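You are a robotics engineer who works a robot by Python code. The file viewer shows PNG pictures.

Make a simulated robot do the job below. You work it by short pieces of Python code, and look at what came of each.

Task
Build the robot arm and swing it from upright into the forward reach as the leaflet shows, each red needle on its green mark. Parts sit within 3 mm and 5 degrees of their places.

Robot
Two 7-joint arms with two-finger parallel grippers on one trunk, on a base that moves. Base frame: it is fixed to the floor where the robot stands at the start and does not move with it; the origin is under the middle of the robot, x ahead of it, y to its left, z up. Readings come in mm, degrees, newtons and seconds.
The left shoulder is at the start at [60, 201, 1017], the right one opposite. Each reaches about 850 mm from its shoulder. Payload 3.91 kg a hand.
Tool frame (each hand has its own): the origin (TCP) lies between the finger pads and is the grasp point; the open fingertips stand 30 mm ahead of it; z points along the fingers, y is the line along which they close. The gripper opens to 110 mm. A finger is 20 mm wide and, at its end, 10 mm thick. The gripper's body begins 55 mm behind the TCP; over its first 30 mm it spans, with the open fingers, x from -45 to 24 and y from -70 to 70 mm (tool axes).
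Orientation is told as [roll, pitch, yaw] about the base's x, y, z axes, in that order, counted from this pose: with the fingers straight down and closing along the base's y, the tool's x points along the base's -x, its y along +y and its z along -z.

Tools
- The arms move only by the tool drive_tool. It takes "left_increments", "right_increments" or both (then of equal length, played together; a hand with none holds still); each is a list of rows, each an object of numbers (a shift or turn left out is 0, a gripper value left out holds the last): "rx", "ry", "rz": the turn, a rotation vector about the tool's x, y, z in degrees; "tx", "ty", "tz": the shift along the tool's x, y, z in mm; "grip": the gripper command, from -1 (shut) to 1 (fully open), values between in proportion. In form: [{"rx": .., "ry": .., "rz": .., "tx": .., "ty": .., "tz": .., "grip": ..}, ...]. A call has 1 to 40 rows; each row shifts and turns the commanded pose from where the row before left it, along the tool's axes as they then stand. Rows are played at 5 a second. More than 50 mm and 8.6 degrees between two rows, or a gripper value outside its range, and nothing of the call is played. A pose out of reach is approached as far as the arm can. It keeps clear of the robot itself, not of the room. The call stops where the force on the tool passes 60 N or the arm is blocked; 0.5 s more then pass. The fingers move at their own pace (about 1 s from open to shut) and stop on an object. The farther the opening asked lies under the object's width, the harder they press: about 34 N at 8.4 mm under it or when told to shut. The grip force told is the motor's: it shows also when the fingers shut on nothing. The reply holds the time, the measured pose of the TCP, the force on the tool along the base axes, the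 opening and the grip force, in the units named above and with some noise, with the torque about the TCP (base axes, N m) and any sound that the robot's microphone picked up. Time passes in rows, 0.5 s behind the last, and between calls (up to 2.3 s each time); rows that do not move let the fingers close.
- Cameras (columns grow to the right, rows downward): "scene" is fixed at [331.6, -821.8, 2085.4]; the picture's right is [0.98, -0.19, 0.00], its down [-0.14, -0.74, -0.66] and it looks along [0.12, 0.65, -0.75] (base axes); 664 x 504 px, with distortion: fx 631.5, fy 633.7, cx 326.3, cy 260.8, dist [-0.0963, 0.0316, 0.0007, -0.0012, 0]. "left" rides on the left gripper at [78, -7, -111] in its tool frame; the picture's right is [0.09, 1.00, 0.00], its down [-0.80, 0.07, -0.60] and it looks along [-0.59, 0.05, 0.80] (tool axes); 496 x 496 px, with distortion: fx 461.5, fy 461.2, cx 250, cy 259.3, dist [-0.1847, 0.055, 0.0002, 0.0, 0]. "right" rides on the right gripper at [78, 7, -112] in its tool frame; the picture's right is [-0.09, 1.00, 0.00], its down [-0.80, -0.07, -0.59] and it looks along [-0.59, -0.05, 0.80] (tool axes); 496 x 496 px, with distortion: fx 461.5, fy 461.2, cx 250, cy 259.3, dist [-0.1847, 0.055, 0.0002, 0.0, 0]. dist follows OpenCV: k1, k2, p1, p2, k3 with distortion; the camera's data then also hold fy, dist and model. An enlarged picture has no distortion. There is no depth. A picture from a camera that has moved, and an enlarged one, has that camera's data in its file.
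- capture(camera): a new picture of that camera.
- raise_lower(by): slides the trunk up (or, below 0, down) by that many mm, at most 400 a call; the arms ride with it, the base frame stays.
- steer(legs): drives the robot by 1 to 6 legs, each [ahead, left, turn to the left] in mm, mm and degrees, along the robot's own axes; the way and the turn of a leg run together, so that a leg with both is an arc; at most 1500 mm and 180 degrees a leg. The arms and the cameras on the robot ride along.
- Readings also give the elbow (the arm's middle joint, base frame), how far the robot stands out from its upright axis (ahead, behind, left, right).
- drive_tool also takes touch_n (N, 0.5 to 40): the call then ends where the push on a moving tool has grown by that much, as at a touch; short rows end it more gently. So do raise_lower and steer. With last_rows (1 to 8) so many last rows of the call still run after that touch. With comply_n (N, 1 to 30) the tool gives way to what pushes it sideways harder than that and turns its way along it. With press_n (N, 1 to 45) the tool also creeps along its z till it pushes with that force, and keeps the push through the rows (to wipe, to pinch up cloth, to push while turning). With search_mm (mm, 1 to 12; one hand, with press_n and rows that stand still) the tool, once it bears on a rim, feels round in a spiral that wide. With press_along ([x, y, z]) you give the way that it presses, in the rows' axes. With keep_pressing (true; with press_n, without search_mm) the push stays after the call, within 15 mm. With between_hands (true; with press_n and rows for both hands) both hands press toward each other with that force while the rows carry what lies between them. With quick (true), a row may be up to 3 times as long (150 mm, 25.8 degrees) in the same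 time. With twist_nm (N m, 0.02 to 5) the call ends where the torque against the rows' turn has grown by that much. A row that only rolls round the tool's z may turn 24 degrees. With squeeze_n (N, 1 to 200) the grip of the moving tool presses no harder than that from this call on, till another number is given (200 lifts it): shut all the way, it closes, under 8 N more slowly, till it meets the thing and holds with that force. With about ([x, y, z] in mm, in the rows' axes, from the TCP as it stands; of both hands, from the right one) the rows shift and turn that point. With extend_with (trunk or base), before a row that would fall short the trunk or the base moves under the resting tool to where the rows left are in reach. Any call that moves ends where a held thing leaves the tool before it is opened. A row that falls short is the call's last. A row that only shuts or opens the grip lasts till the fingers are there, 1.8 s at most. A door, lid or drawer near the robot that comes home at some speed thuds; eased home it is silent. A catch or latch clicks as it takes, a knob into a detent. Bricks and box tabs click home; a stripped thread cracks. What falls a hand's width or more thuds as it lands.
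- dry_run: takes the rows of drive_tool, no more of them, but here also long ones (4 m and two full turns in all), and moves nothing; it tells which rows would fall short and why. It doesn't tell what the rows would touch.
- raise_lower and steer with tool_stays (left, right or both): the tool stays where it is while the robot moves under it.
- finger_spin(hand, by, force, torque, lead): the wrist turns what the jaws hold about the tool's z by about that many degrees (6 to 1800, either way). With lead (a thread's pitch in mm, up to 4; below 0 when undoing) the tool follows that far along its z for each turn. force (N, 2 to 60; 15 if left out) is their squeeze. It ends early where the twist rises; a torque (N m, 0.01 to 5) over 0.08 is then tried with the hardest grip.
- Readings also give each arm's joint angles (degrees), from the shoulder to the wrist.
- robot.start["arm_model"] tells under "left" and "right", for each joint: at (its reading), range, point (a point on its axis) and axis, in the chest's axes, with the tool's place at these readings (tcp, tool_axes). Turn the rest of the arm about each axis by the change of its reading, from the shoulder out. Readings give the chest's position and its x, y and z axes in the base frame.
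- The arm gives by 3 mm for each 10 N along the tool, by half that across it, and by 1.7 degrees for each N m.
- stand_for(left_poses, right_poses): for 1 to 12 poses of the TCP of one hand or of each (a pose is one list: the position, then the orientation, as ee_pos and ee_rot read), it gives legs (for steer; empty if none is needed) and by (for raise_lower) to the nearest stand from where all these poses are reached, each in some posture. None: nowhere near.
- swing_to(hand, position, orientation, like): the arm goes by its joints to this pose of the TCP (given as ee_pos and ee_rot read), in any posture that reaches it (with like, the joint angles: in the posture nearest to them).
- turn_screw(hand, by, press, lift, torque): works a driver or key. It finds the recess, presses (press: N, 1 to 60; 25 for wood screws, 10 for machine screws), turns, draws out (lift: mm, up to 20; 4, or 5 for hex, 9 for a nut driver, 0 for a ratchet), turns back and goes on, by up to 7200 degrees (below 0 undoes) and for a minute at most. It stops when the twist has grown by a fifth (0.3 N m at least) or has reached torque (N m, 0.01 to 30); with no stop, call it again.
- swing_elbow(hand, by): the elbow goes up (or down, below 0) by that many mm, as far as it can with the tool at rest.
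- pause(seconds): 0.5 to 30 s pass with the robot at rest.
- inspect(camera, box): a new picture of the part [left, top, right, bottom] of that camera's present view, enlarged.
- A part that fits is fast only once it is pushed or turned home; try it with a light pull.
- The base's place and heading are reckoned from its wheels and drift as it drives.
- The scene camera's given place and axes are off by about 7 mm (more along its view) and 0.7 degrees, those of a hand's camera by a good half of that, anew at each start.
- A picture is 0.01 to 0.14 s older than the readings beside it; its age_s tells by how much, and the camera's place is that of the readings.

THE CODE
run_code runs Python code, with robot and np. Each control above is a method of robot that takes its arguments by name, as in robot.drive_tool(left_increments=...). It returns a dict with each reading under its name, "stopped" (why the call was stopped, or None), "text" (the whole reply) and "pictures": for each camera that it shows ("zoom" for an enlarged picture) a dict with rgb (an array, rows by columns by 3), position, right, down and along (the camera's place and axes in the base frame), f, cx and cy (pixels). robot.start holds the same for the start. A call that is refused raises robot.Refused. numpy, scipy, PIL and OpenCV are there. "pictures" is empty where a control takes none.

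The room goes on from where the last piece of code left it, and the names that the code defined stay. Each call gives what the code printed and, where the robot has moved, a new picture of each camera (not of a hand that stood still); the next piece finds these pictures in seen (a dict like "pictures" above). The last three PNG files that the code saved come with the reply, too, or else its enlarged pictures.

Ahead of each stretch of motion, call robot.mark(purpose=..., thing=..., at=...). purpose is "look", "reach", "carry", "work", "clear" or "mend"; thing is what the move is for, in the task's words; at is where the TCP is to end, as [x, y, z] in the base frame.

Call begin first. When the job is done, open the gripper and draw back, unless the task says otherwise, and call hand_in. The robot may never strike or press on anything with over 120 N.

Request:
begin()

```text
The code runs in /workdir/runs/start0.
clock: 0.0
left_ee_pos: [355.8, 407.5, 1010.0]
left_ee_rot: [0.0, 0.1, 0.0]
left_contact_force: [-0.1, -0.1, 1.1]
left_wrist_torque: [-0.04, -0.01, 0.02]
left_grip_width: 109.9
left_grasp_force: 0.0
left_joint angles: [21.3, 3.1, -1.8, 101.8, -19.8, 68.1, -16.8]
left_elbow: [77.4, 324.3, 1335.0]
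right_ee_pos: [444.7, -31.6, 1014.6]
right_ee_rot: [0.1, 0.0, 0.0]
right_contact_force: [-0.8, 0.9, 0.5]
right_wrist_torque: [0.03, 0.0, 0.0]
right_grip_width: 109.8
right_grasp_force: 0.0
right_joint angles: [-26.7, 31.4, 5.9, 88.6, -21.0, 72.3, 40.7]
right_elbow: [217.4, -228.3, 1316.3]
trunk travel left (down, up): [-461.0, 129.0]
robot x, y, heading: [1.6, 1.4, 0.2]
stands out: [497.0, 287.0, 478.0, 294.0]
chest position: [1.4, 1.0, 1016.6]
chest axes: [[1.0, 0.0, -0.0015], [0.0, 1.0, -0.0008], [0.0015, 0.0008, 1.0]]
at 0 s; pictures: scene, right, left
```

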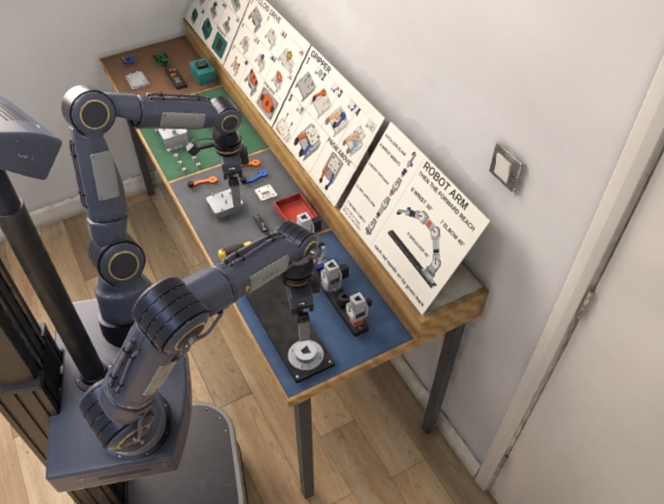

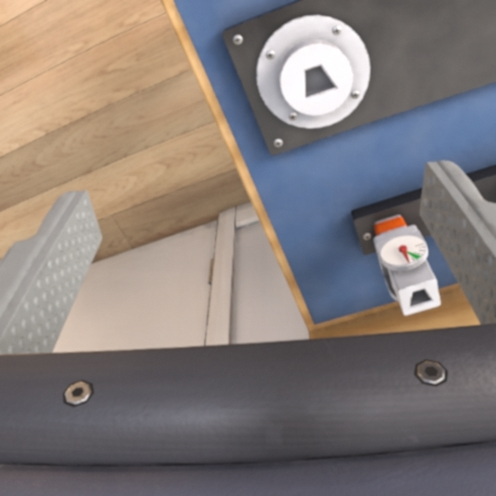

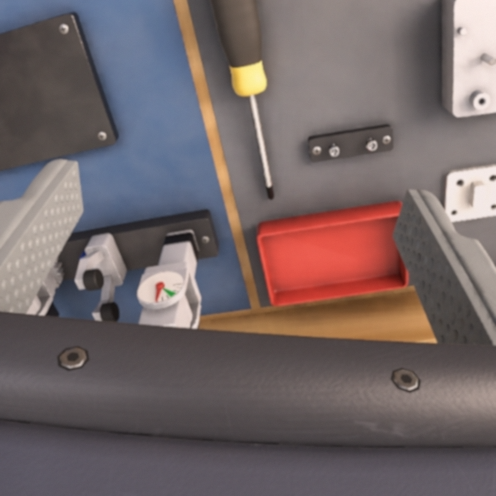

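```python
from PIL import Image
import cv2
print(robot.start.keys())
def save(p,name):
    Image.fromarray(np.asarray(p['rgb']).astype('uint8')).save(name)
r=robot.inspect(camera='scene',box=[335,110,505,320]); save(r['pictures']['zoom'],'a.png'); print(r['text'])
print({k:v for k,v in r['pictures']['zoom'].items() if k!='rgb'}, r['pictures']['zoom']['rgb'].shape)
r=robot.inspect(camera='scene',box=[335,115,435,250]); save(r['pictures']['zoom'],'b.png')
r=robot.inspect(camera='scene',box=[270,240,400,400]); save(r['pictures']['zoom'],'c.png')
```

```text
dict_keys(['stopped', 'text', 'clock', 'left_ee_pos', 'left_ee_rot', 'left_contact_force', 'left_wrist_torque', 'left_grip_width', 'left_grasp_force', 'left_joint angles', 'left_elbow', 'right_ee_pos', 'right_ee_rot', 'right_contact_force', 'right_wrist_torque', 'right_grip_width', 'right_grasp_force', 'right_joint angles', 'right_elbow', 'trunk travel left (down, up)', 'robot x, y, heading', 'stands out', 'chest position', 'chest axes', 'pictures', 'arm_model'])
2.38 times; it has an f, cx and cy of its own
{'position': array([ 331.6, -821.8, 2085.4]), 'right': array([ 0.9821, -0.1881,  0.    ]), 'down': array([-0.1414, -0.7384, -0.6594]), 'along': array([ 0.124 ,  0.6476, -0.7518]), 'f': 1502.6, 'cx': 105.7, 'cy': 362.8, 'age_s': 0.135} (504, 664, 3)
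at 0 s; pictures: a.png, b.png, c.png
```

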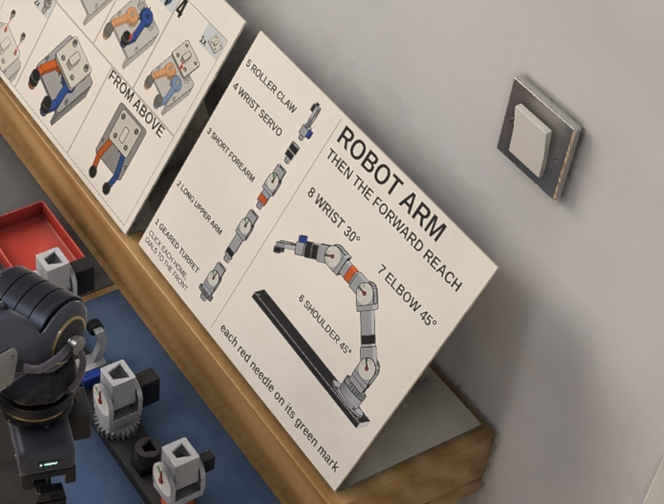

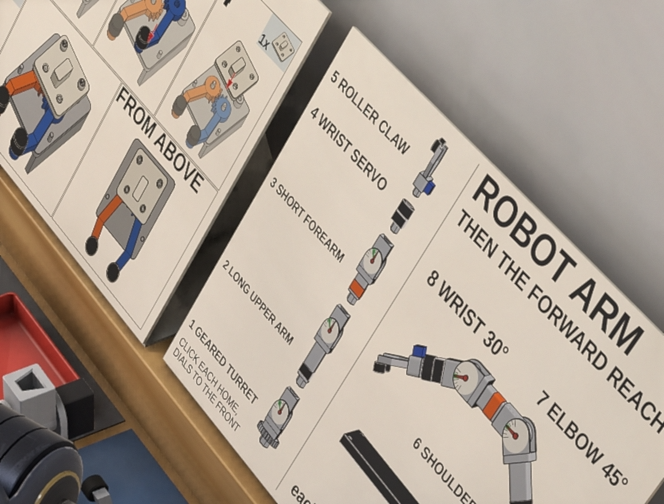

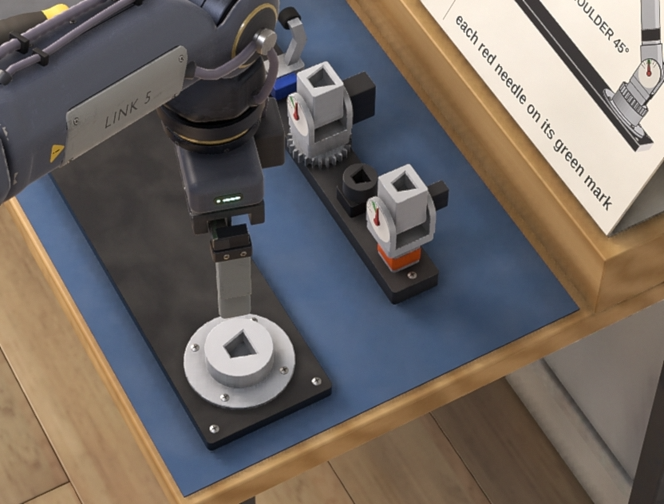

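```python
def zoom(cam,box,name):
    r=robot.inspect(camera=cam,box=box); p=r['pictures']['zoom']; save(p,name); return p
Z={}
Z['l1']=zoom('scene',[385,190,465,295],'a.png')
Z['l2']=zoom('scene',[370,135,435,200],'b.png')
Z['l3']=zoom('scene',[335,180,405,245],'c.png')
```

```text
at 0 s; pictures: a.png, b.png, c.png
```

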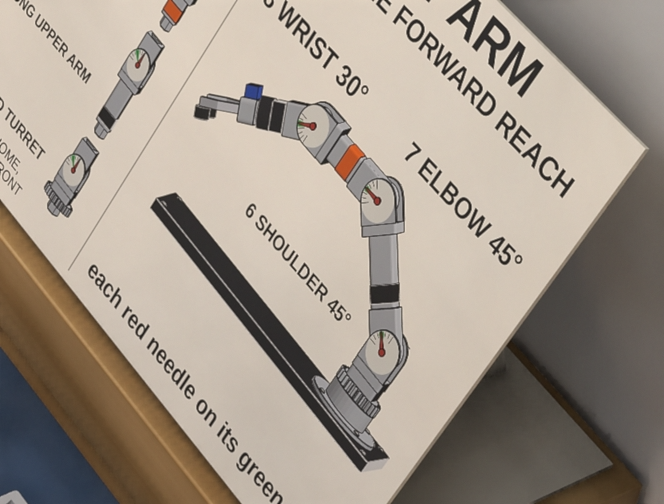

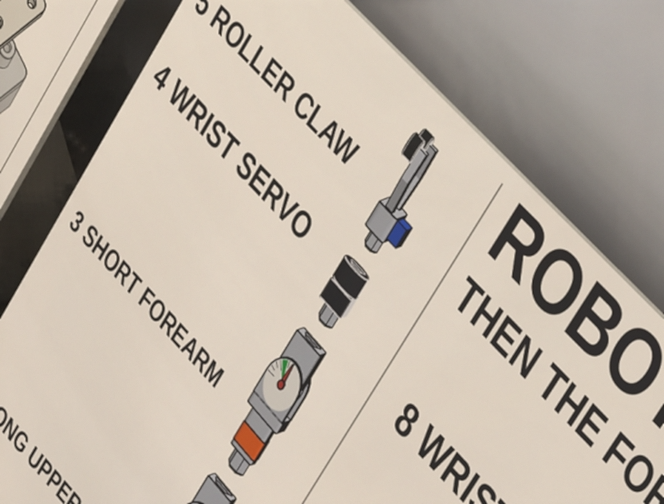

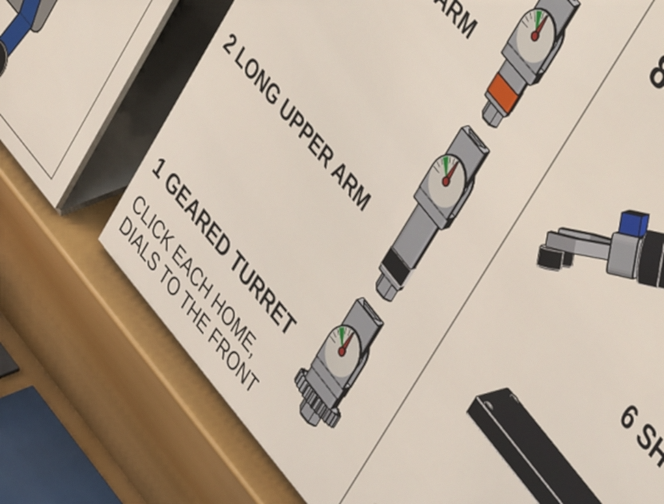

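```python
Z['s1']=zoom('scene',[320,275,400,345],'a.png')
Z['s2']=zoom('scene',[295,230,375,300],'b.png')
Z['s3']=zoom('scene',[270,320,350,390],'c.png')
```

```text
at 0 s; pictures: a.png, b.png, c.png
```

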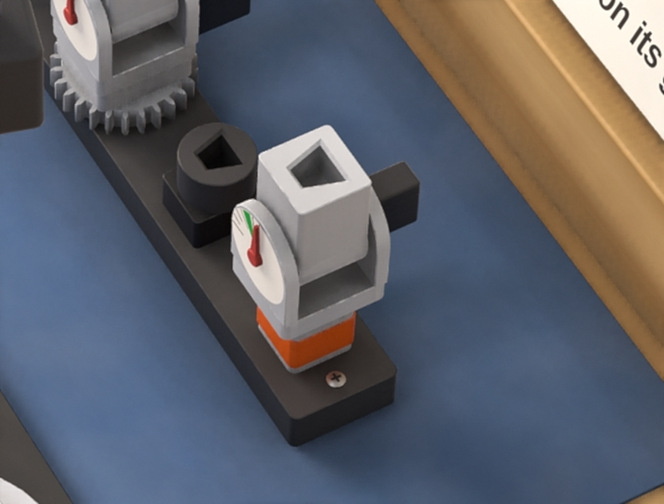

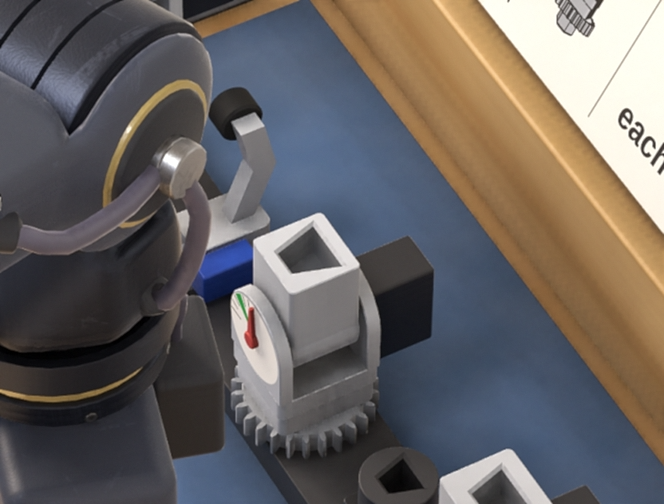

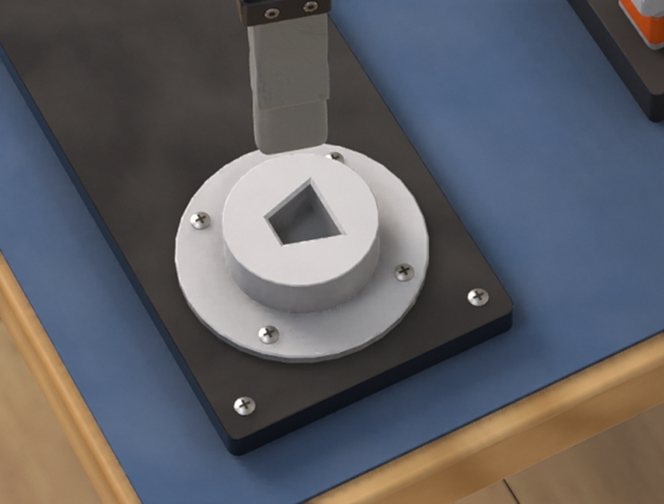

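```python
Z['r1']=zoom('right',[340,195,470,325],'a.png')
Z['r2']=zoom('right',[215,0,385,170],'b.png')
Z['lf1']=zoom('left',[40,190,230,380],'c.png')
```

```text
at 0 s; pictures: a.png, b.png, c.png
```

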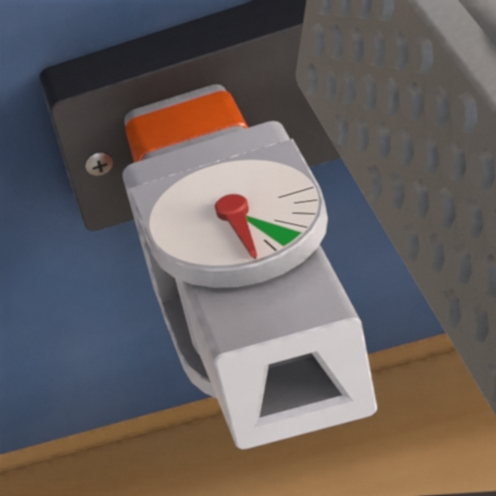

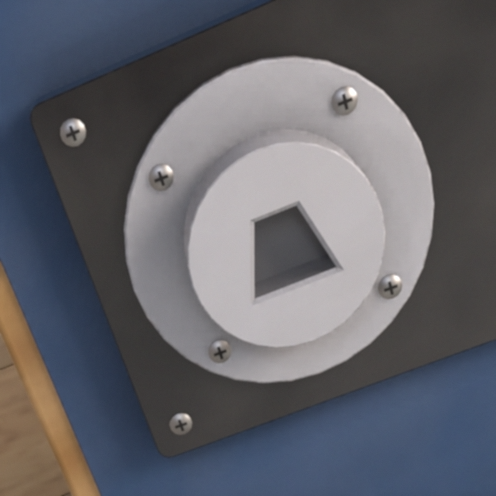

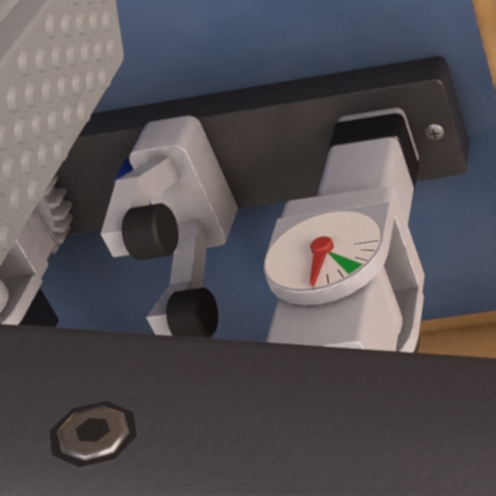

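```python
np.set_printoptions(precision=2,suppress=True)
S0=robot.start['pictures']
for k,p in S0.items(): print(k,{a:b for a,b in p.items() if a!='rgb'})
def ray(p,uv):
    u,v=uv
    if p.get('dist') is not None:
        K=np.array([[p['f'],0,p['cx']],[0,p.get('fy',p['f']),p['cy']],[0,0,1.]])
        x,y=cv2.undistortPoints(np.array([[[u,v]]],float),K,np.array(p['dist'],float))[0,0]
    else:
        x=(u-p['cx'])/p['f']; y=(v-p['cy'])/p['f']
    d=np.array(p['along'])+x*np.array(p['right'])+y*np.array(p['down'])
    return np.array(p['position'],float), d/np.linalg.norm(d)
def tri(*obs):
    A=np.zeros((3,3));b=np.zeros(3);rs=[ray(p,uv) for p,uv in obs]
    for o,d in rs:
        M=np.eye(3)-np.outer(d,d);A+=M;b+=M@o
    X=np.linalg.solve(A,b)
    return X,np.array([np.linalg.norm(np.cross(X-o,d)) for o,d in rs])
def onz(p,uv,z):
    o,d=ray(p,uv); return o+d*(z-o[2])/d[2]
def proj(p,X):
    X=np.atleast_2d(np.array(X,float))-np.array(p['position'])
    c=np.stack([X@np.array(p['right']),X@np.array(p['down']),X@np.array(p['along'])],1)
    K=np.array([[p['f'],0,p['cx']],[0,p.get('fy',p['f']),p['cy']],[0,0,1.]])
    dist=np.array(p['dist'],float) if p.get('dist') is not None else np.zeros(5)
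    return cv2.projectPoints(c,np.zeros(3),np.zeros(3),K,dist)[0][:,0]
print('base socket corners')
for a,b in [((282,247),(251,221)),((263,216),(299,201)),((311,176),(343,268)),((347,234),(253,304))]:
    print(tri((Z['s3'],a),(Z['r2'],b)))
print('screws')
for a,b in [((244,405),(73,132)),((477,297),(181,424)),((268,334),(161,177)),((404,272),(220,352)),((200,220),(346,100))]:
    print(tri((Z['s3'],a),(Z['r2'],b)))
print('forearm top')
for a,b in [((298,212),(217,353)),((257,154),(361,317)),((329,124),(378,412)),((371,181),(238,450)),((336,379),(98,165)),((254,257),(231,205))]:
    print(tri((Z['s1'],a),(Z['r1'],b)))
print(robot.start['arm_model'])
```

```text
scene {'position': array([ 331.6, -821.8, 2085.4]), 'right': array([ 0.98, -0.19,  0.  ]), 'down': array([-0.14, -0.74, -0.66]), 'along': array([ 0.12,  0.65, -0.75]), 'f': 631.5, 'cx': 326.3, 'cy': 260.8, 'fy': 633.7, 'dist': array([-0.1 ,  0.03,  0.  , -0.  ,  0.  ]), 'model': 'radial', 'age_s': 0.135}
right {'position': array([ 364.7,  -24.5, 1124.9]), 'right': array([ 0.09,  1.  , -0.  ]), 'down': array([ 0.8 , -0.07,  0.59]), 'along': array([ 0.59, -0.05, -0.8 ]), 'f': 461.5, 'cx': 250.0, 'cy': 259.3, 'fy': 461.2, 'dist': array([-0.18,  0.06,  0.  ,  0.  ,  0.  ]), 'model': 'radial', 'age_s': 0.141}
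left {'position': array([ 278.4,  401. , 1120.1]), 'right': array([-0.09,  1.  , -0.  ]), 'down': array([0.8 , 0.07, 0.59]), 'along': array([ 0.59,  0.05, -0.8 ]), 'f': 461.5, 'cx': 250.0, 'cy': 259.3, 'fy': 461.2, 'dist': array([-0.18,  0.06,  0.  ,  0.  ,  0.  ]), 'model': 'radial', 'age_s': 0.112}
base socket corners
(array([438.08,   3.12, 804.61]), array([6.06, 6.06]))
(array([433.72,  14.72, 807.22]), array([6.15, 6.15]))
(array([450.79,  25.26, 810.7 ]), array([5.24, 5.24]))
(array([459.07,   3.01, 806.47]), array([5.21, 5.21]))
screws
(array([418.06, -39.64, 778.72]), array([6.21, 6.21]))
(array([498.75, -16.79, 786.57]), array([4.68, 4.68]))
(array([429.65, -17.94, 785.51]), array([6.16, 6.16]))
(array([476.61,  -4.98, 790.48]), array([5.12, 5.12]))
(array([414.71,  29.04, 788.28]), array([6.78, 6.78]))
forearm top
(array([570.26,  58.35, 891.35]), array([0.43, 0.43]))
(array([561.68,  82.61, 893.88]), array([0.43, 0.43]))
(array([588.17,  91.28, 891.75]), array([1.13, 1.13]))
(array([596.57,  65.79, 891.1 ]), array([1.07, 1.07]))
(array([586.78,  54.59, 800.36]), array([1.44, 1.44]))
(array([558.6 ,  67.26, 859.66]), array([0.68, 0.68]))
{'left': {'at': [21.26, 3.13, -1.83, 101.84, -19.76, 68.09, -16.78], 'range': [[-129.0, 129.0], [-84.0, 118.0], [-147.0, 147.0], [2.0, 152.0], [-164.0, 164.0], [-115.0, 115.0], [-172.0, 172.0]], 'point': [[58.7, 145.5, -150.8], [58.5, 200.6, 0.5], [63.5, 237.1, 94.9], [75.2, 322.4, 315.3], [163.9, 349.1, 278.3], [352.6, 406.0, 199.6], [352.7, 406.0, 129.6]], 'axis': [[-0.0014, 0.3422, 0.9397], [-0.3621, 0.8757, -0.3194], [-0.0495, -0.3602, -0.9316], [-0.3917, 0.865, -0.3137], [-0.8891, -0.268, 0.3711], [-0.2885, 0.9575, 0.0002], [-0.0021, -0.0008, 1.0]], 'slides': [False, False, False, False, False, False, False], 'tcp': [353.0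, 406.2, -5.4], 'tool_axes': [[-1.0, 0.0001, -0.0021], [0.0001, 1.0, 0.0008], [0.0021, 0.0008, -1.0]]}, 'right': {'at': [-26.73, 31.42, 5.93, 88.65, -21.04, 72.29, 40.71], 'range': [[-129.0, 129.0], [-84.0, 118.0], [-147.0, 147.0], [2.0, 152.0], [-164.0, 164.0], [-115.0, 115.0], [-172.0, 172.0]], 'point': [[58.7, -146.9, -151.0], [58.5, -202.2, 0.2], [105.5, -209.6, 89.7], [215.4, -226.9, 298.5], [287.6, -164.9, 268.3], [440.9, -33.0, 204.2], [441.1, -33.0, 134.2]], 'axis': [[0.0014, 0.3436, -0.9391], [-0.4502, 0.8388, 0.3063], [0.4643, -0.0731, 0.8827], [-0.5266, 0.7785, 0.3414], [0.7229, 0.6214, -0.3021], [-0.6521, 0.7581, -0.0009], [0.0022, 0.0007, -1.0]], 'slides': [False, False, False, False, False, False, False], 'tcp': [441.4, -32.9, -0.8], 'tool_axes': [[-1.0, 0.0003, -0.0022], [0.0003, 1.0, 0.0007], [0.0022, 0.0007, -1.0]]}}
at 0 s; pictures: none, as the robot has not moved
```

```python
import time
t=time.time()
Z['rfL']=zoom('right',[0,180,180,360],'a.png')
Z['rfR']=zoom('right',[330,150,496,330],'b.png')
Z['sc']=zoom('scene',[190,130,350,280],'c.png')
print(time.time()-t)
for k in ['rfL','rfR','r1','r2']: print({a:b for a,b in Z[k].items() if a!='rgb'})
print([m for m in dir(robot) if not m.startswith('_')])
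```

```text
3.096675157546997
{'position': array([ 364.7,  -24.5, 1124.9]), 'right': array([ 0.09,  1.  , -0.  ]), 'down': array([ 0.8 , -0.07,  0.59]), 'along': array([ 0.59, -0.05, -0.8 ]), 'f': 1164.6, 'cx': 673.4, 'cy': 218.7, 'age_s': 0.141}
{'position': array([ 364.7,  -24.5, 1124.9]), 'right': array([ 0.09,  1.  , -0.  ]), 'down': array([ 0.8 , -0.07,  0.59]), 'along': array([ 0.59, -0.05, -0.8 ]), 'f': 1193.2, 'cx': -195.7, 'cy': 301.9, 'age_s': 0.141}
{'position': array([ 364.7,  -24.5, 1124.9]), 'right': array([ 0.09,  1.  , -0.  ]), 'down': array([ 0.8 , -0.07,  0.59]), 'along': array([ 0.59, -0.05, -0.8 ]), 'f': 1635.1, 'cx': -321.1, 'cy': 245.4, 'age_s': 0.141}
{'position': array([ 364.7,  -24.5, 1124.9]), 'right': array([ 0.09,  1.  , -0.  ]), 'down': array([ 0.8 , -0.07,  0.59]), 'along': array([ 0.59, -0.05, -0.8 ]), 'f': 1202.6, 'cx': 106.3, 'cy': 730.8, 'age_s': 0.141}
['Refused', 'start']
at 0 s; pictures: a.png, b.png, c.png
```

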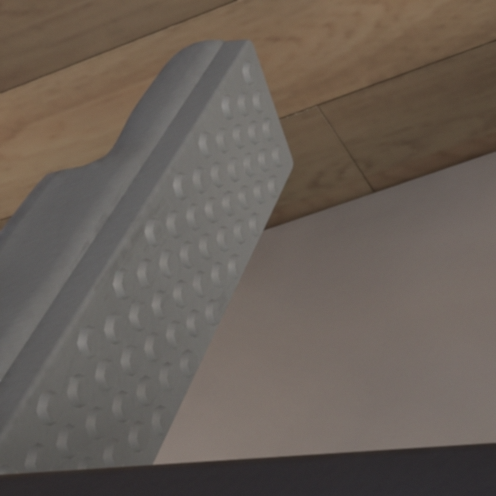

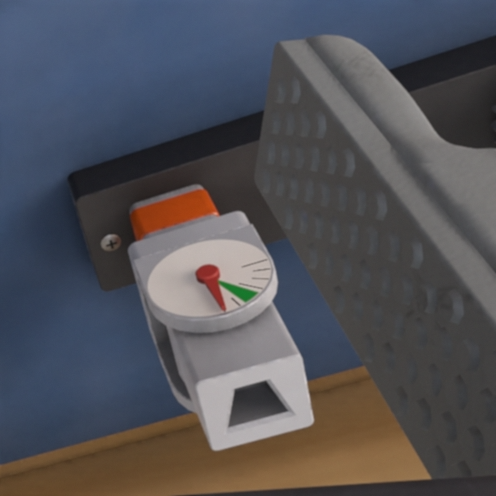

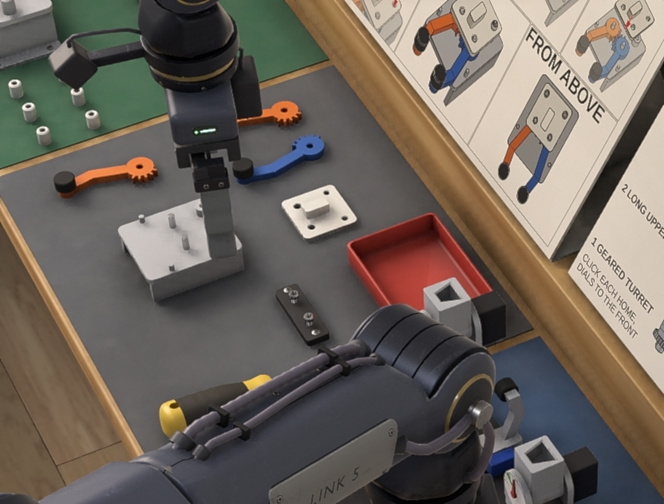

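```python
from scipy.spatial.transform import Rotation as Ro
from scipy.optimize import least_squares
R0=np.diag([-1.,1,-1])
def rot2R(e): return Ro.from_euler('xyz',e,degrees=True).as_matrix()@R0
def R2rot(R): return Ro.from_matrix(R@R0).as_euler('xyz',degrees=True)
def mosaic(cam,box=None,k=4):
    W,H=(664,504) if cam=='scene' else (496,496)
    if box is None: box=[0,0,496,372]
    tw,th=W/k,H/k
    nx=int(np.ceil((box[2]-box[0]-tw)/(tw*0.88)))+1; ny=int(np.ceil((box[3]-box[1]-th)/(th*0.88)))+1
    nx=max(nx,1);ny=max(ny,1)
    tiles=[]
    for y in np.linspace(box[1],max(box[1],box[3]-th),ny):
        for x in np.linspace(box[0],max(box[0],box[2]-tw),nx):
            x=min(x,W-tw);y=min(y,H-th)
            tiles.append(robot.inspect(camera=cam,box=[int(x),int(y),int(x+tw),int(y+th)])['pictures']['zoom'])
    f0=S0[cam]['f']*k
    x0=min(-t['cx']/t['f'] for t in tiles);x1=max((W-t['cx'])/t['f'] for t in tiles)
    y0=min(-t['cy']/t['f'] for t in tiles);y1=max((H-t['cy'])/t['f'] for t in tiles)
    cx,cy=-x0*f0,-y0*f0; w,h=int((x1-x0)*f0),int((y1-y0)*f0)
    acc=np.zeros((h,w,3),np.float32);wt=np.zeros((h,w),np.float32)
    yy,xx=np.mgrid[:H,:W]; w0=(np.minimum(np.minimum(xx,W-1-xx),np.minimum(yy,H-1-yy)).astype(np.float32)-1).clip(0,None)**2
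    for t in tiles:
        s=f0/t['f'];M=np.array([[s,0,cx-s*t['cx']],[0,s,cy-s*t['cy']]])
        im=cv2.warpAffine(np.asarray(t['rgb'],np.float32),M,(w,h),flags=cv2.INTER_CUBIC,borderMode=cv2.BORDER_REPLICATE);ww=cv2.warpAffine(w0,M,(w,h))
        ov=(ww>0)&(wt>0)
        if ov.sum()>500:
            g=(acc[ov]/wt[ov][:,None]).mean(0)/im[ov].mean(0); im=im*g
        acc+=im*ww[...,None];wt+=ww
    rgb=acc/np.maximum(wt,1e-6)[...,None]
    rgb=rgb*(245/max(np.percentile(rgb.max(2),99.7),1))
    p={a:np.array(tiles[0][a]) for a in ['position','right','down','along']}
    p.update(f=f0,cx=cx,cy=cy,rgb=rgb.clip(0,255).astype('uint8'),cam=cam)
    return p
def show(p,name,box=None,size=1000,grid=True,pts=None,lines=None,gamma=1.0):
    im=p['rgb'];h,w=im.shape[:2]
    if box is None: box=[0,0,w,h]
    s=size/max(box[2]-box[0],box[3]-box[1])
    M=np.array([[s,0,-box[0]*s],[0,s,-box[1]*s]])
    src=im if s>=1 else cv2.GaussianBlur(im,(0,0),0.4/s)
    out=cv2.warpAffine(np.ascontiguousarray(src),M,(int((box[2]-box[0])*s),int((box[3]-box[1])*s)),flags=cv2.INTER_CUBIC)
    if gamma!=1: out=(255*(out/255.)**gamma).astype('uint8')
    if grid:
        st=[g for g in [10,20,50,100,200,500] if g*s>=70][0]
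        for x in range(int(np.ceil(box[0]/st))*st,int(box[2]),st):
            X=int(round((x-box[0])*s));cv2.line(out,(X,0),(X,10),(255,255,0),1);cv2.putText(out,str(x),(X+2,20),0,0.4,(255,255,0),1)
        for y in range(int(np.ceil(box[1]/st))*st,int(box[3]),st):
            Y=int(round((y-box[1])*s));cv2.line(out,(0,Y),(10,Y),(255,255,0),1);cv2.putText(out,str(y),(12,Y+4),0,0.4,(255,255,0),1)
    tf=lambda q:(int(round((q[0]-box[0])*s*16)),int(round((q[1]-box[1])*s*16)))
    if pts is not None:
        for q in pts: cv2.circle(out,tf(q),40,(255,0,255),1,cv2.LINE_AA,4)
    if lines is not None:
        for L in lines:
            for a,b in zip(L[:-1],L[1:]): cv2.line(out,tf(a),tf(b),(0,255,0),1,cv2.LINE_AA,4)
    if name: Image.fromarray(out).save(name)
    return out
V={}
t=time.time()
V['R0']=mosaic('right');V['L0']=mosaic('left');V['S0']=mosaic('scene',[130,100,500,410],k=6)
print(time.time()-t)
show(V['R0'],'a.png');show(V['L0'],'b.png');show(V['S0'],'c.png')
for k in V: print(k,V[k]['rgb'].shape)
```

```text
54.300254106521606
R0 (1662, 2231, 3)
L0 (1662, 2231, 3)
S0 (1881, 2254, 3)
at 0 s; pictures: a.png, b.png, c.png
```

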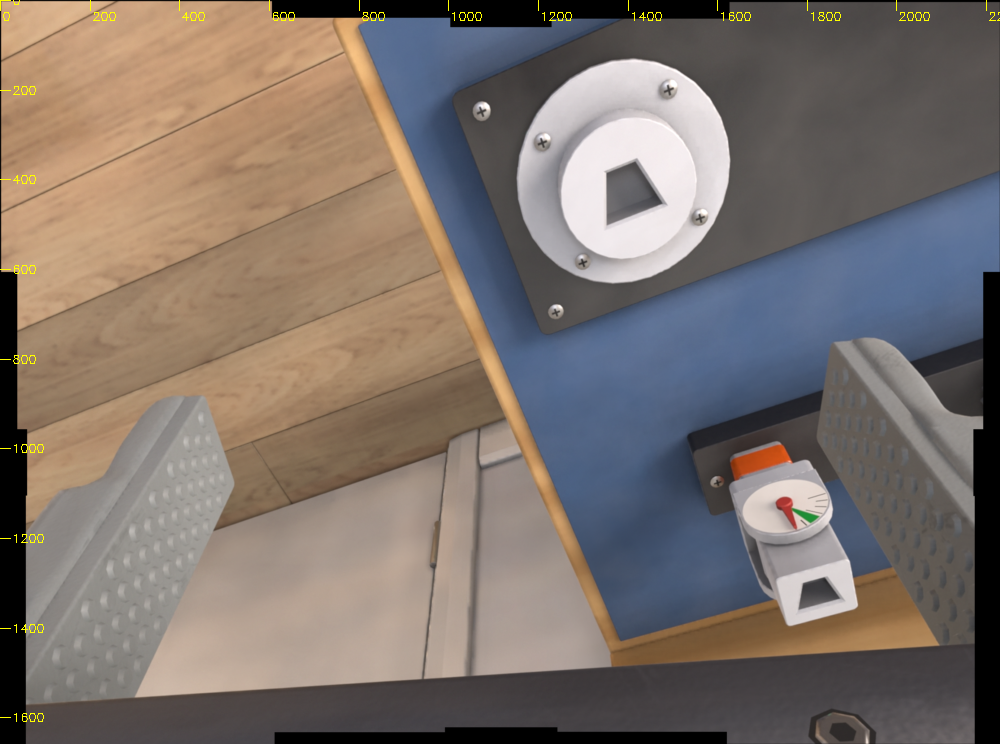

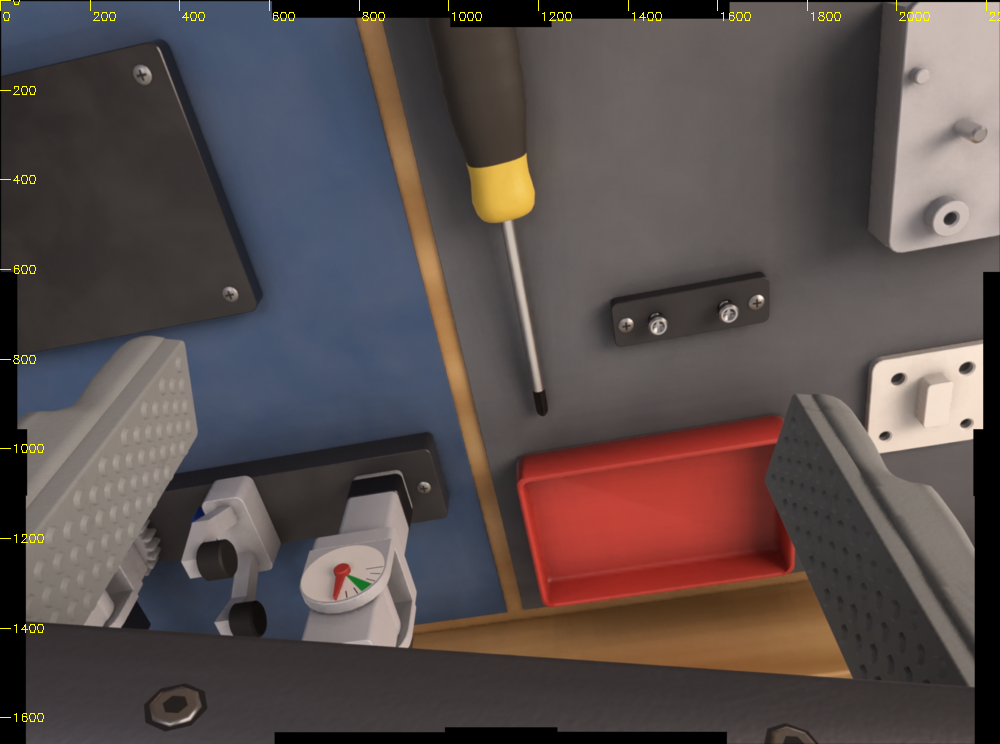

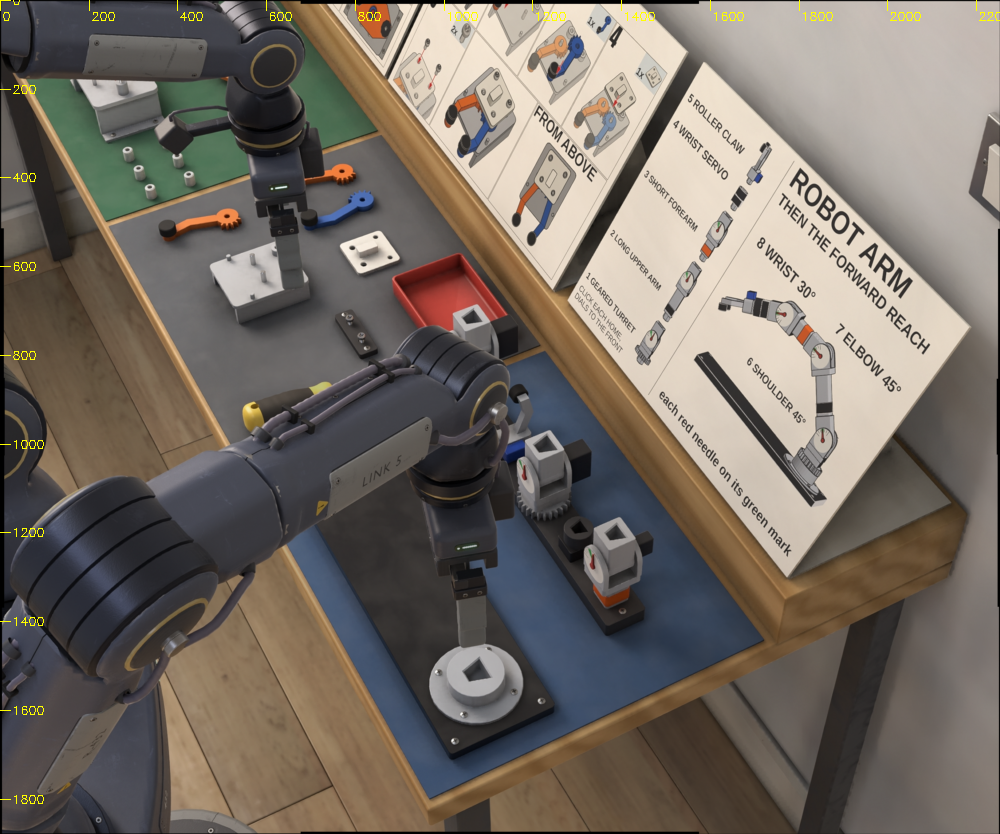

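```python
st=robot.start
def pose(r,h): return np.array(r[h+'_ee_pos'],float),rot2R(r[h+'_ee_rot'])
def sheet(items,name,cell=400,cols=3):
    ims=[]
    for it in items:
        p,c,half=it[:3]; kw=it[3] if len(it)>3 else {}
        o=show(p,None,[c[0]-half,c[1]-half,c[0]+half,c[1]+half],size=cell,**kw)
        z=np.zeros((cell,cell,3),'uint8');z[:o.shape[0],:o.shape[1]]=o[:cell,:cell];ims.append(z)
    while len(ims)%cols: ims.append(np.zeros((cell,cell,3),'uint8'))
    Image.fromarray(np.vstack([np.hstack(ims[i:i+cols]) for i in range(0,len(ims),cols)])).save(name)
def fingerlines(p,r,h):
    P,R=pose(r,h);w=r[h+'_grip_width']/2
    return [proj(p,[P+R@np.array(q) for q in [(10,s*w,-20),(10,s*w,30),(-10,s*w,30),(-10,s*w,-20)]]) for s in (1,-1)]
fr=fingerlines(V['R0'],st,'right');fl=fingerlines(V['L0'],st,'left')
fs=fingerlines(V['S0'],st,'right')+fingerlines(V['S0'],st,'left')
sheet([(V['R0'],(450,1000),200,dict(lines=fr)),(V['R0'],(1900,900),200,dict(lines=fr)),(V['S0'],(1060,1380),100,dict(lines=fs)),(V['L0'],(400,900),200,dict(lines=fl)),(V['L0'],(1800,1000),200,dict(lines=fl)),(V['S0'],(650,560),100,dict(lines=fs))],'a.png')
print(fr,fl)
```

```text
[array([[2015.89, 1152.51],
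       [1780.77,  794.9 ],
       [1753.33, 1002.72],
       [1956.95, 1393.88]]), array([[ 251.03, 1273.98],
       [ 475.29,  898.83],
       [ 539.87, 1092.12],
       [ 356.24, 1493.14]])] [array([[2009.28, 1243.99],
       [1781.42,  871.02],
       [1715.72, 1068.25],
       [1901.66, 1468.7 ]]), array([[ 215.6 , 1117.85],
       [ 459.42,  764.53],
       [ 488.25,  976.48],
       [ 277.69, 1365.34]])]
at 0 s; pictures: a.png
```

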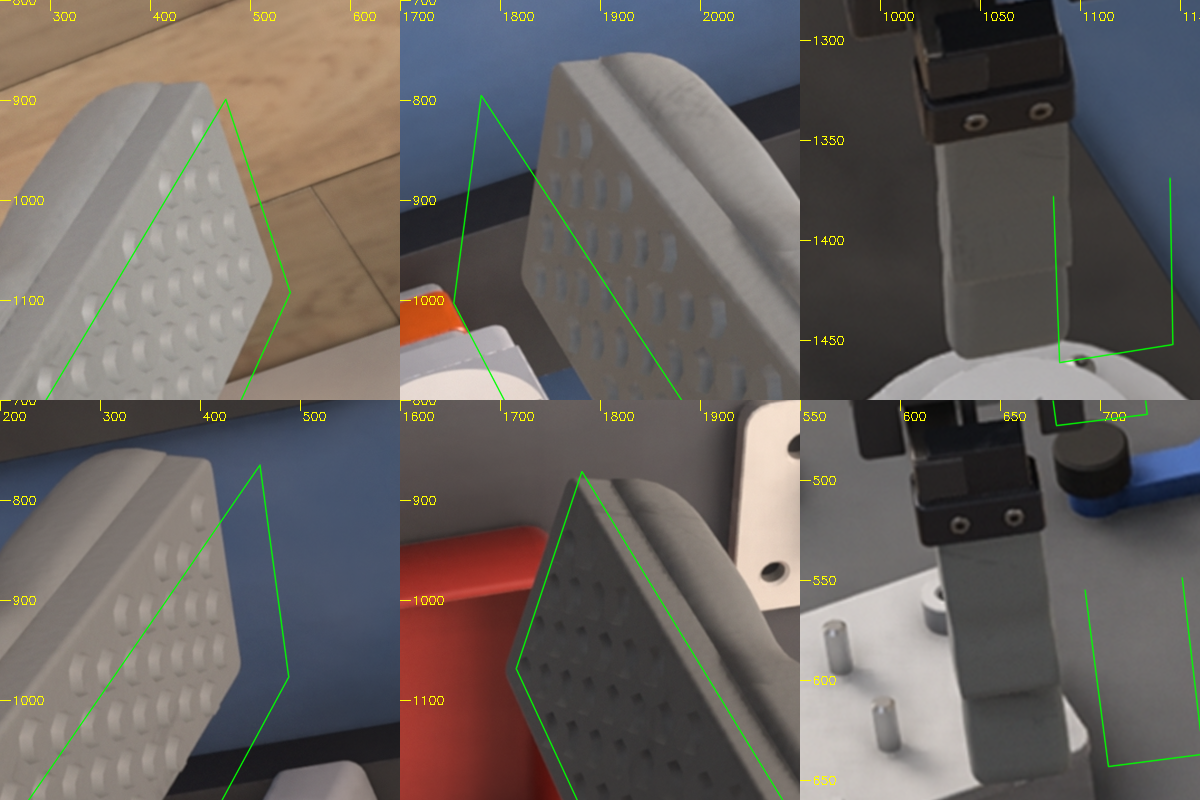

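```python
a=2.231;b=2.254
R0p,L0p,S0p=V['R0'],V['L0'],V['S0']
OB={}
OB['R0']={'p1':(482*a,111*a),'p2':(556*a,312*a),'f1':(543*a,142*a),'f2':(583*a,262*a),'f3':(700.5*a,217*a),'f4':(669*a,89*a),'k1':(717*a,482*a),'gb+':(843*a,731*a)}
OB['L0']={'p3':(142*a,75*a),'p4':(230*a,294*a),'k2':(424*a,487*a),'m1':(626*a,325*a),'m2':(757*a,302*a),'gb-':(175*a,705*a),'h1':(898*a,379*a),'h2':(967*a,368*a),'h3':(966*a,423*a),'h4':(885*a,436*a)}
OB['S0']={'p1':(454.5*b,741*b),'p2':(541.5*b,701*b),'f1':(463.5*b,714.5*b),'f2':(514*b,691.5*b),'f4':(438*b,672*b),'k1':(622*b,611*b),'m1':(366*b,349*b),'m2':(345*b,313*b),'h1':(363*b,267*b),'h2':(350*b,245*b),'h3':(377*b,237*b),'h4':(390*b,258*b)}
def chk(v,name,half=30,cell=240,cols=5,keys=None):
    keys=keys or list(OB[v]);print(v,[(k,tuple(np.round(OB[v][k],1).tolist())) for k in keys])
    sheet([(V[v],OB[v][k],half,dict(pts=[OB[v][k]],grid=False)) for k in keys],name,cell=cell,cols=cols)
chk('R0','a.png');chk('L0','b.png');chk('S0','c.png')
```

```text
R0 [('p1', (1075.3, 247.6)), ('p2', (1240.4, 696.1)), ('f1', (1211.4, 316.8)), ('f2', (1300.7, 584.5)), ('f3', (1562.8, 484.1)), ('f4', (1492.5, 198.6)), ('k1', (1599.6, 1075.3)), ('gb+', (1880.7, 1630.9))]
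L0 [('p3', (316.8, 167.3)), ('p4', (513.1, 655.9)), ('k2', (945.9, 1086.5)), ('m1', (1396.6, 725.1)), ('m2', (1688.9, 673.8)), ('gb-', (390.4, 1572.9)), ('h1', (2003.4, 845.5)), ('h2', (2157.4, 821.0)), ('h3', (2155.1, 943.7)), ('h4', (1974.4, 972.7))]
S0 [('p1', (1024.4, 1670.2)), ('p2', (1220.5, 1580.1)), ('f1', (1044.7, 1610.5)), ('f2', (1158.6, 1558.6)), ('f4', (987.3, 1514.7)), ('k1', (1402.0, 1377.2)), ('m1', (825.0, 786.6)), ('m2', (777.6, 705.5)), ('h1', (818.2, 601.8)), ('h2', (788.9, 552.2)), ('h3', (849.8, 534.2)), ('h4', (879.1, 581.5))]
at 0 s; pictures: a.png, b.png, c.png
```

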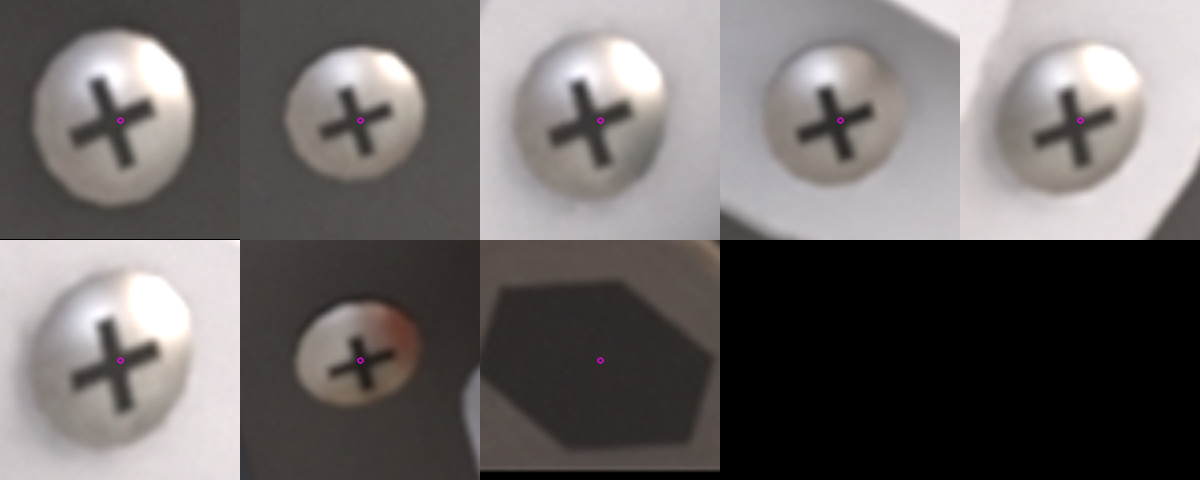

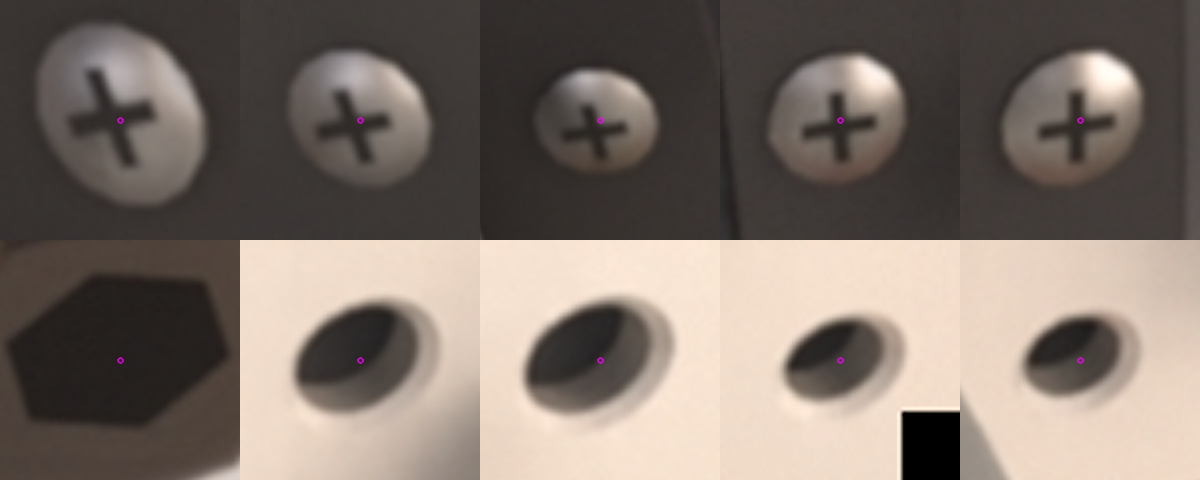

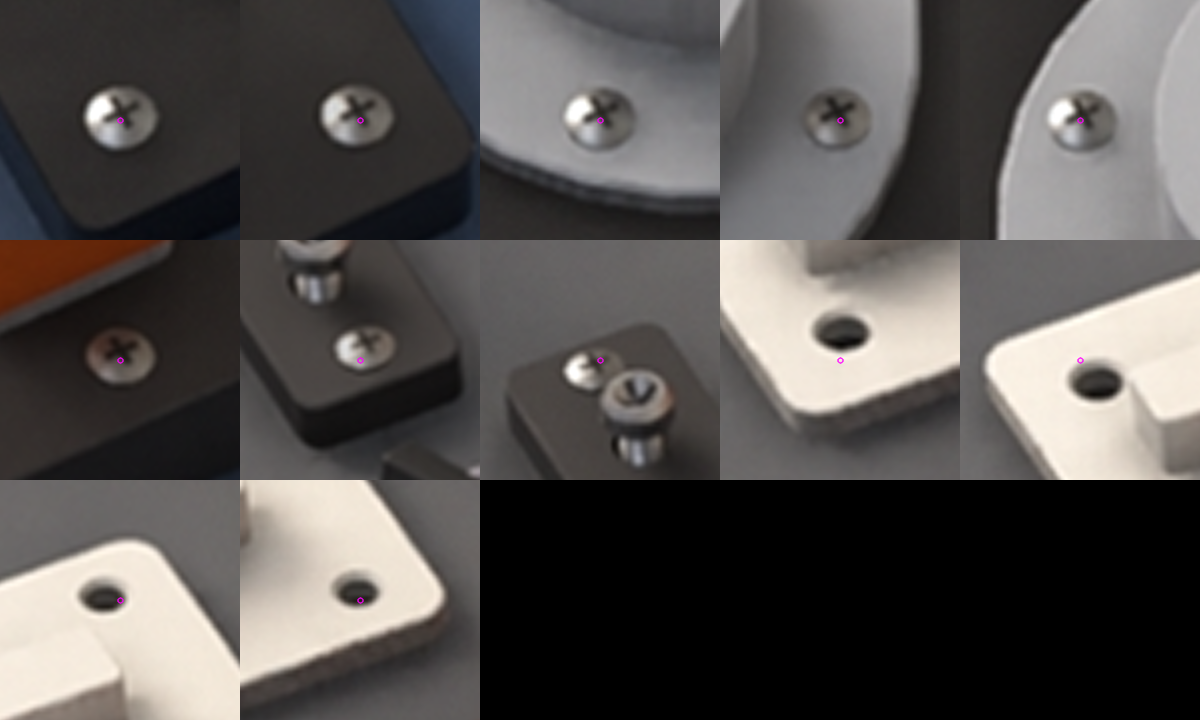

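```python
def fix(v,d,half=30,cell=240):
    for k,(x,y) in d.items():
        s=cell/(2*half); OB[v][k]=(OB[v][k][0]+((x%cell)-cell/2)/s,OB[v][k][1]+((y%cell)-cell/2)/s)
fix('R0',dict(p1=(112,123),p2=(356,122),f1=(592,124),f2=(835,124),f3=(1074,128),f4=(115,366),k1=(361,364),**{'gb+':(595,365)}))
fix('L0',dict(p3=(112,118),p4=(353,126),k2=(594,132),m1=(839,127),m2=(1076,126),h1=(365,357),h2=(599,356),h3=(843,360),h4=(1080,357),**{'gb-':(117,350)}))
fix('S0',dict(p1=(122,111),p2=(358,109),f1=(601,112),f2=(838,111),f4=(1082,113),k1=(122,351),m1=(367,344),m2=(594,365),h1=(841,331),h2=(1096,381),h3=(103,595),h4=(356,590)))
sheet([(R0p,(1410,430),100),(R0p,(1830,1320),100),(S0p,(1075,1510),50),(S0p,(1385,1200),60),(S0p,(1225,1000),60),(S0p,(1065,720),60)],'a.png',cell=500)
sheet([(R0p,(1750,1130),150),(L0p,(780,1280),180),(L0p,(510,1250),200),(S0p,(1360,1250),130),(S0p,(1230,1060),130),(S0p,(1170,950),110)],'b.png',cell=500)
```

```text
at 0 s; pictures: a.png, b.png
```

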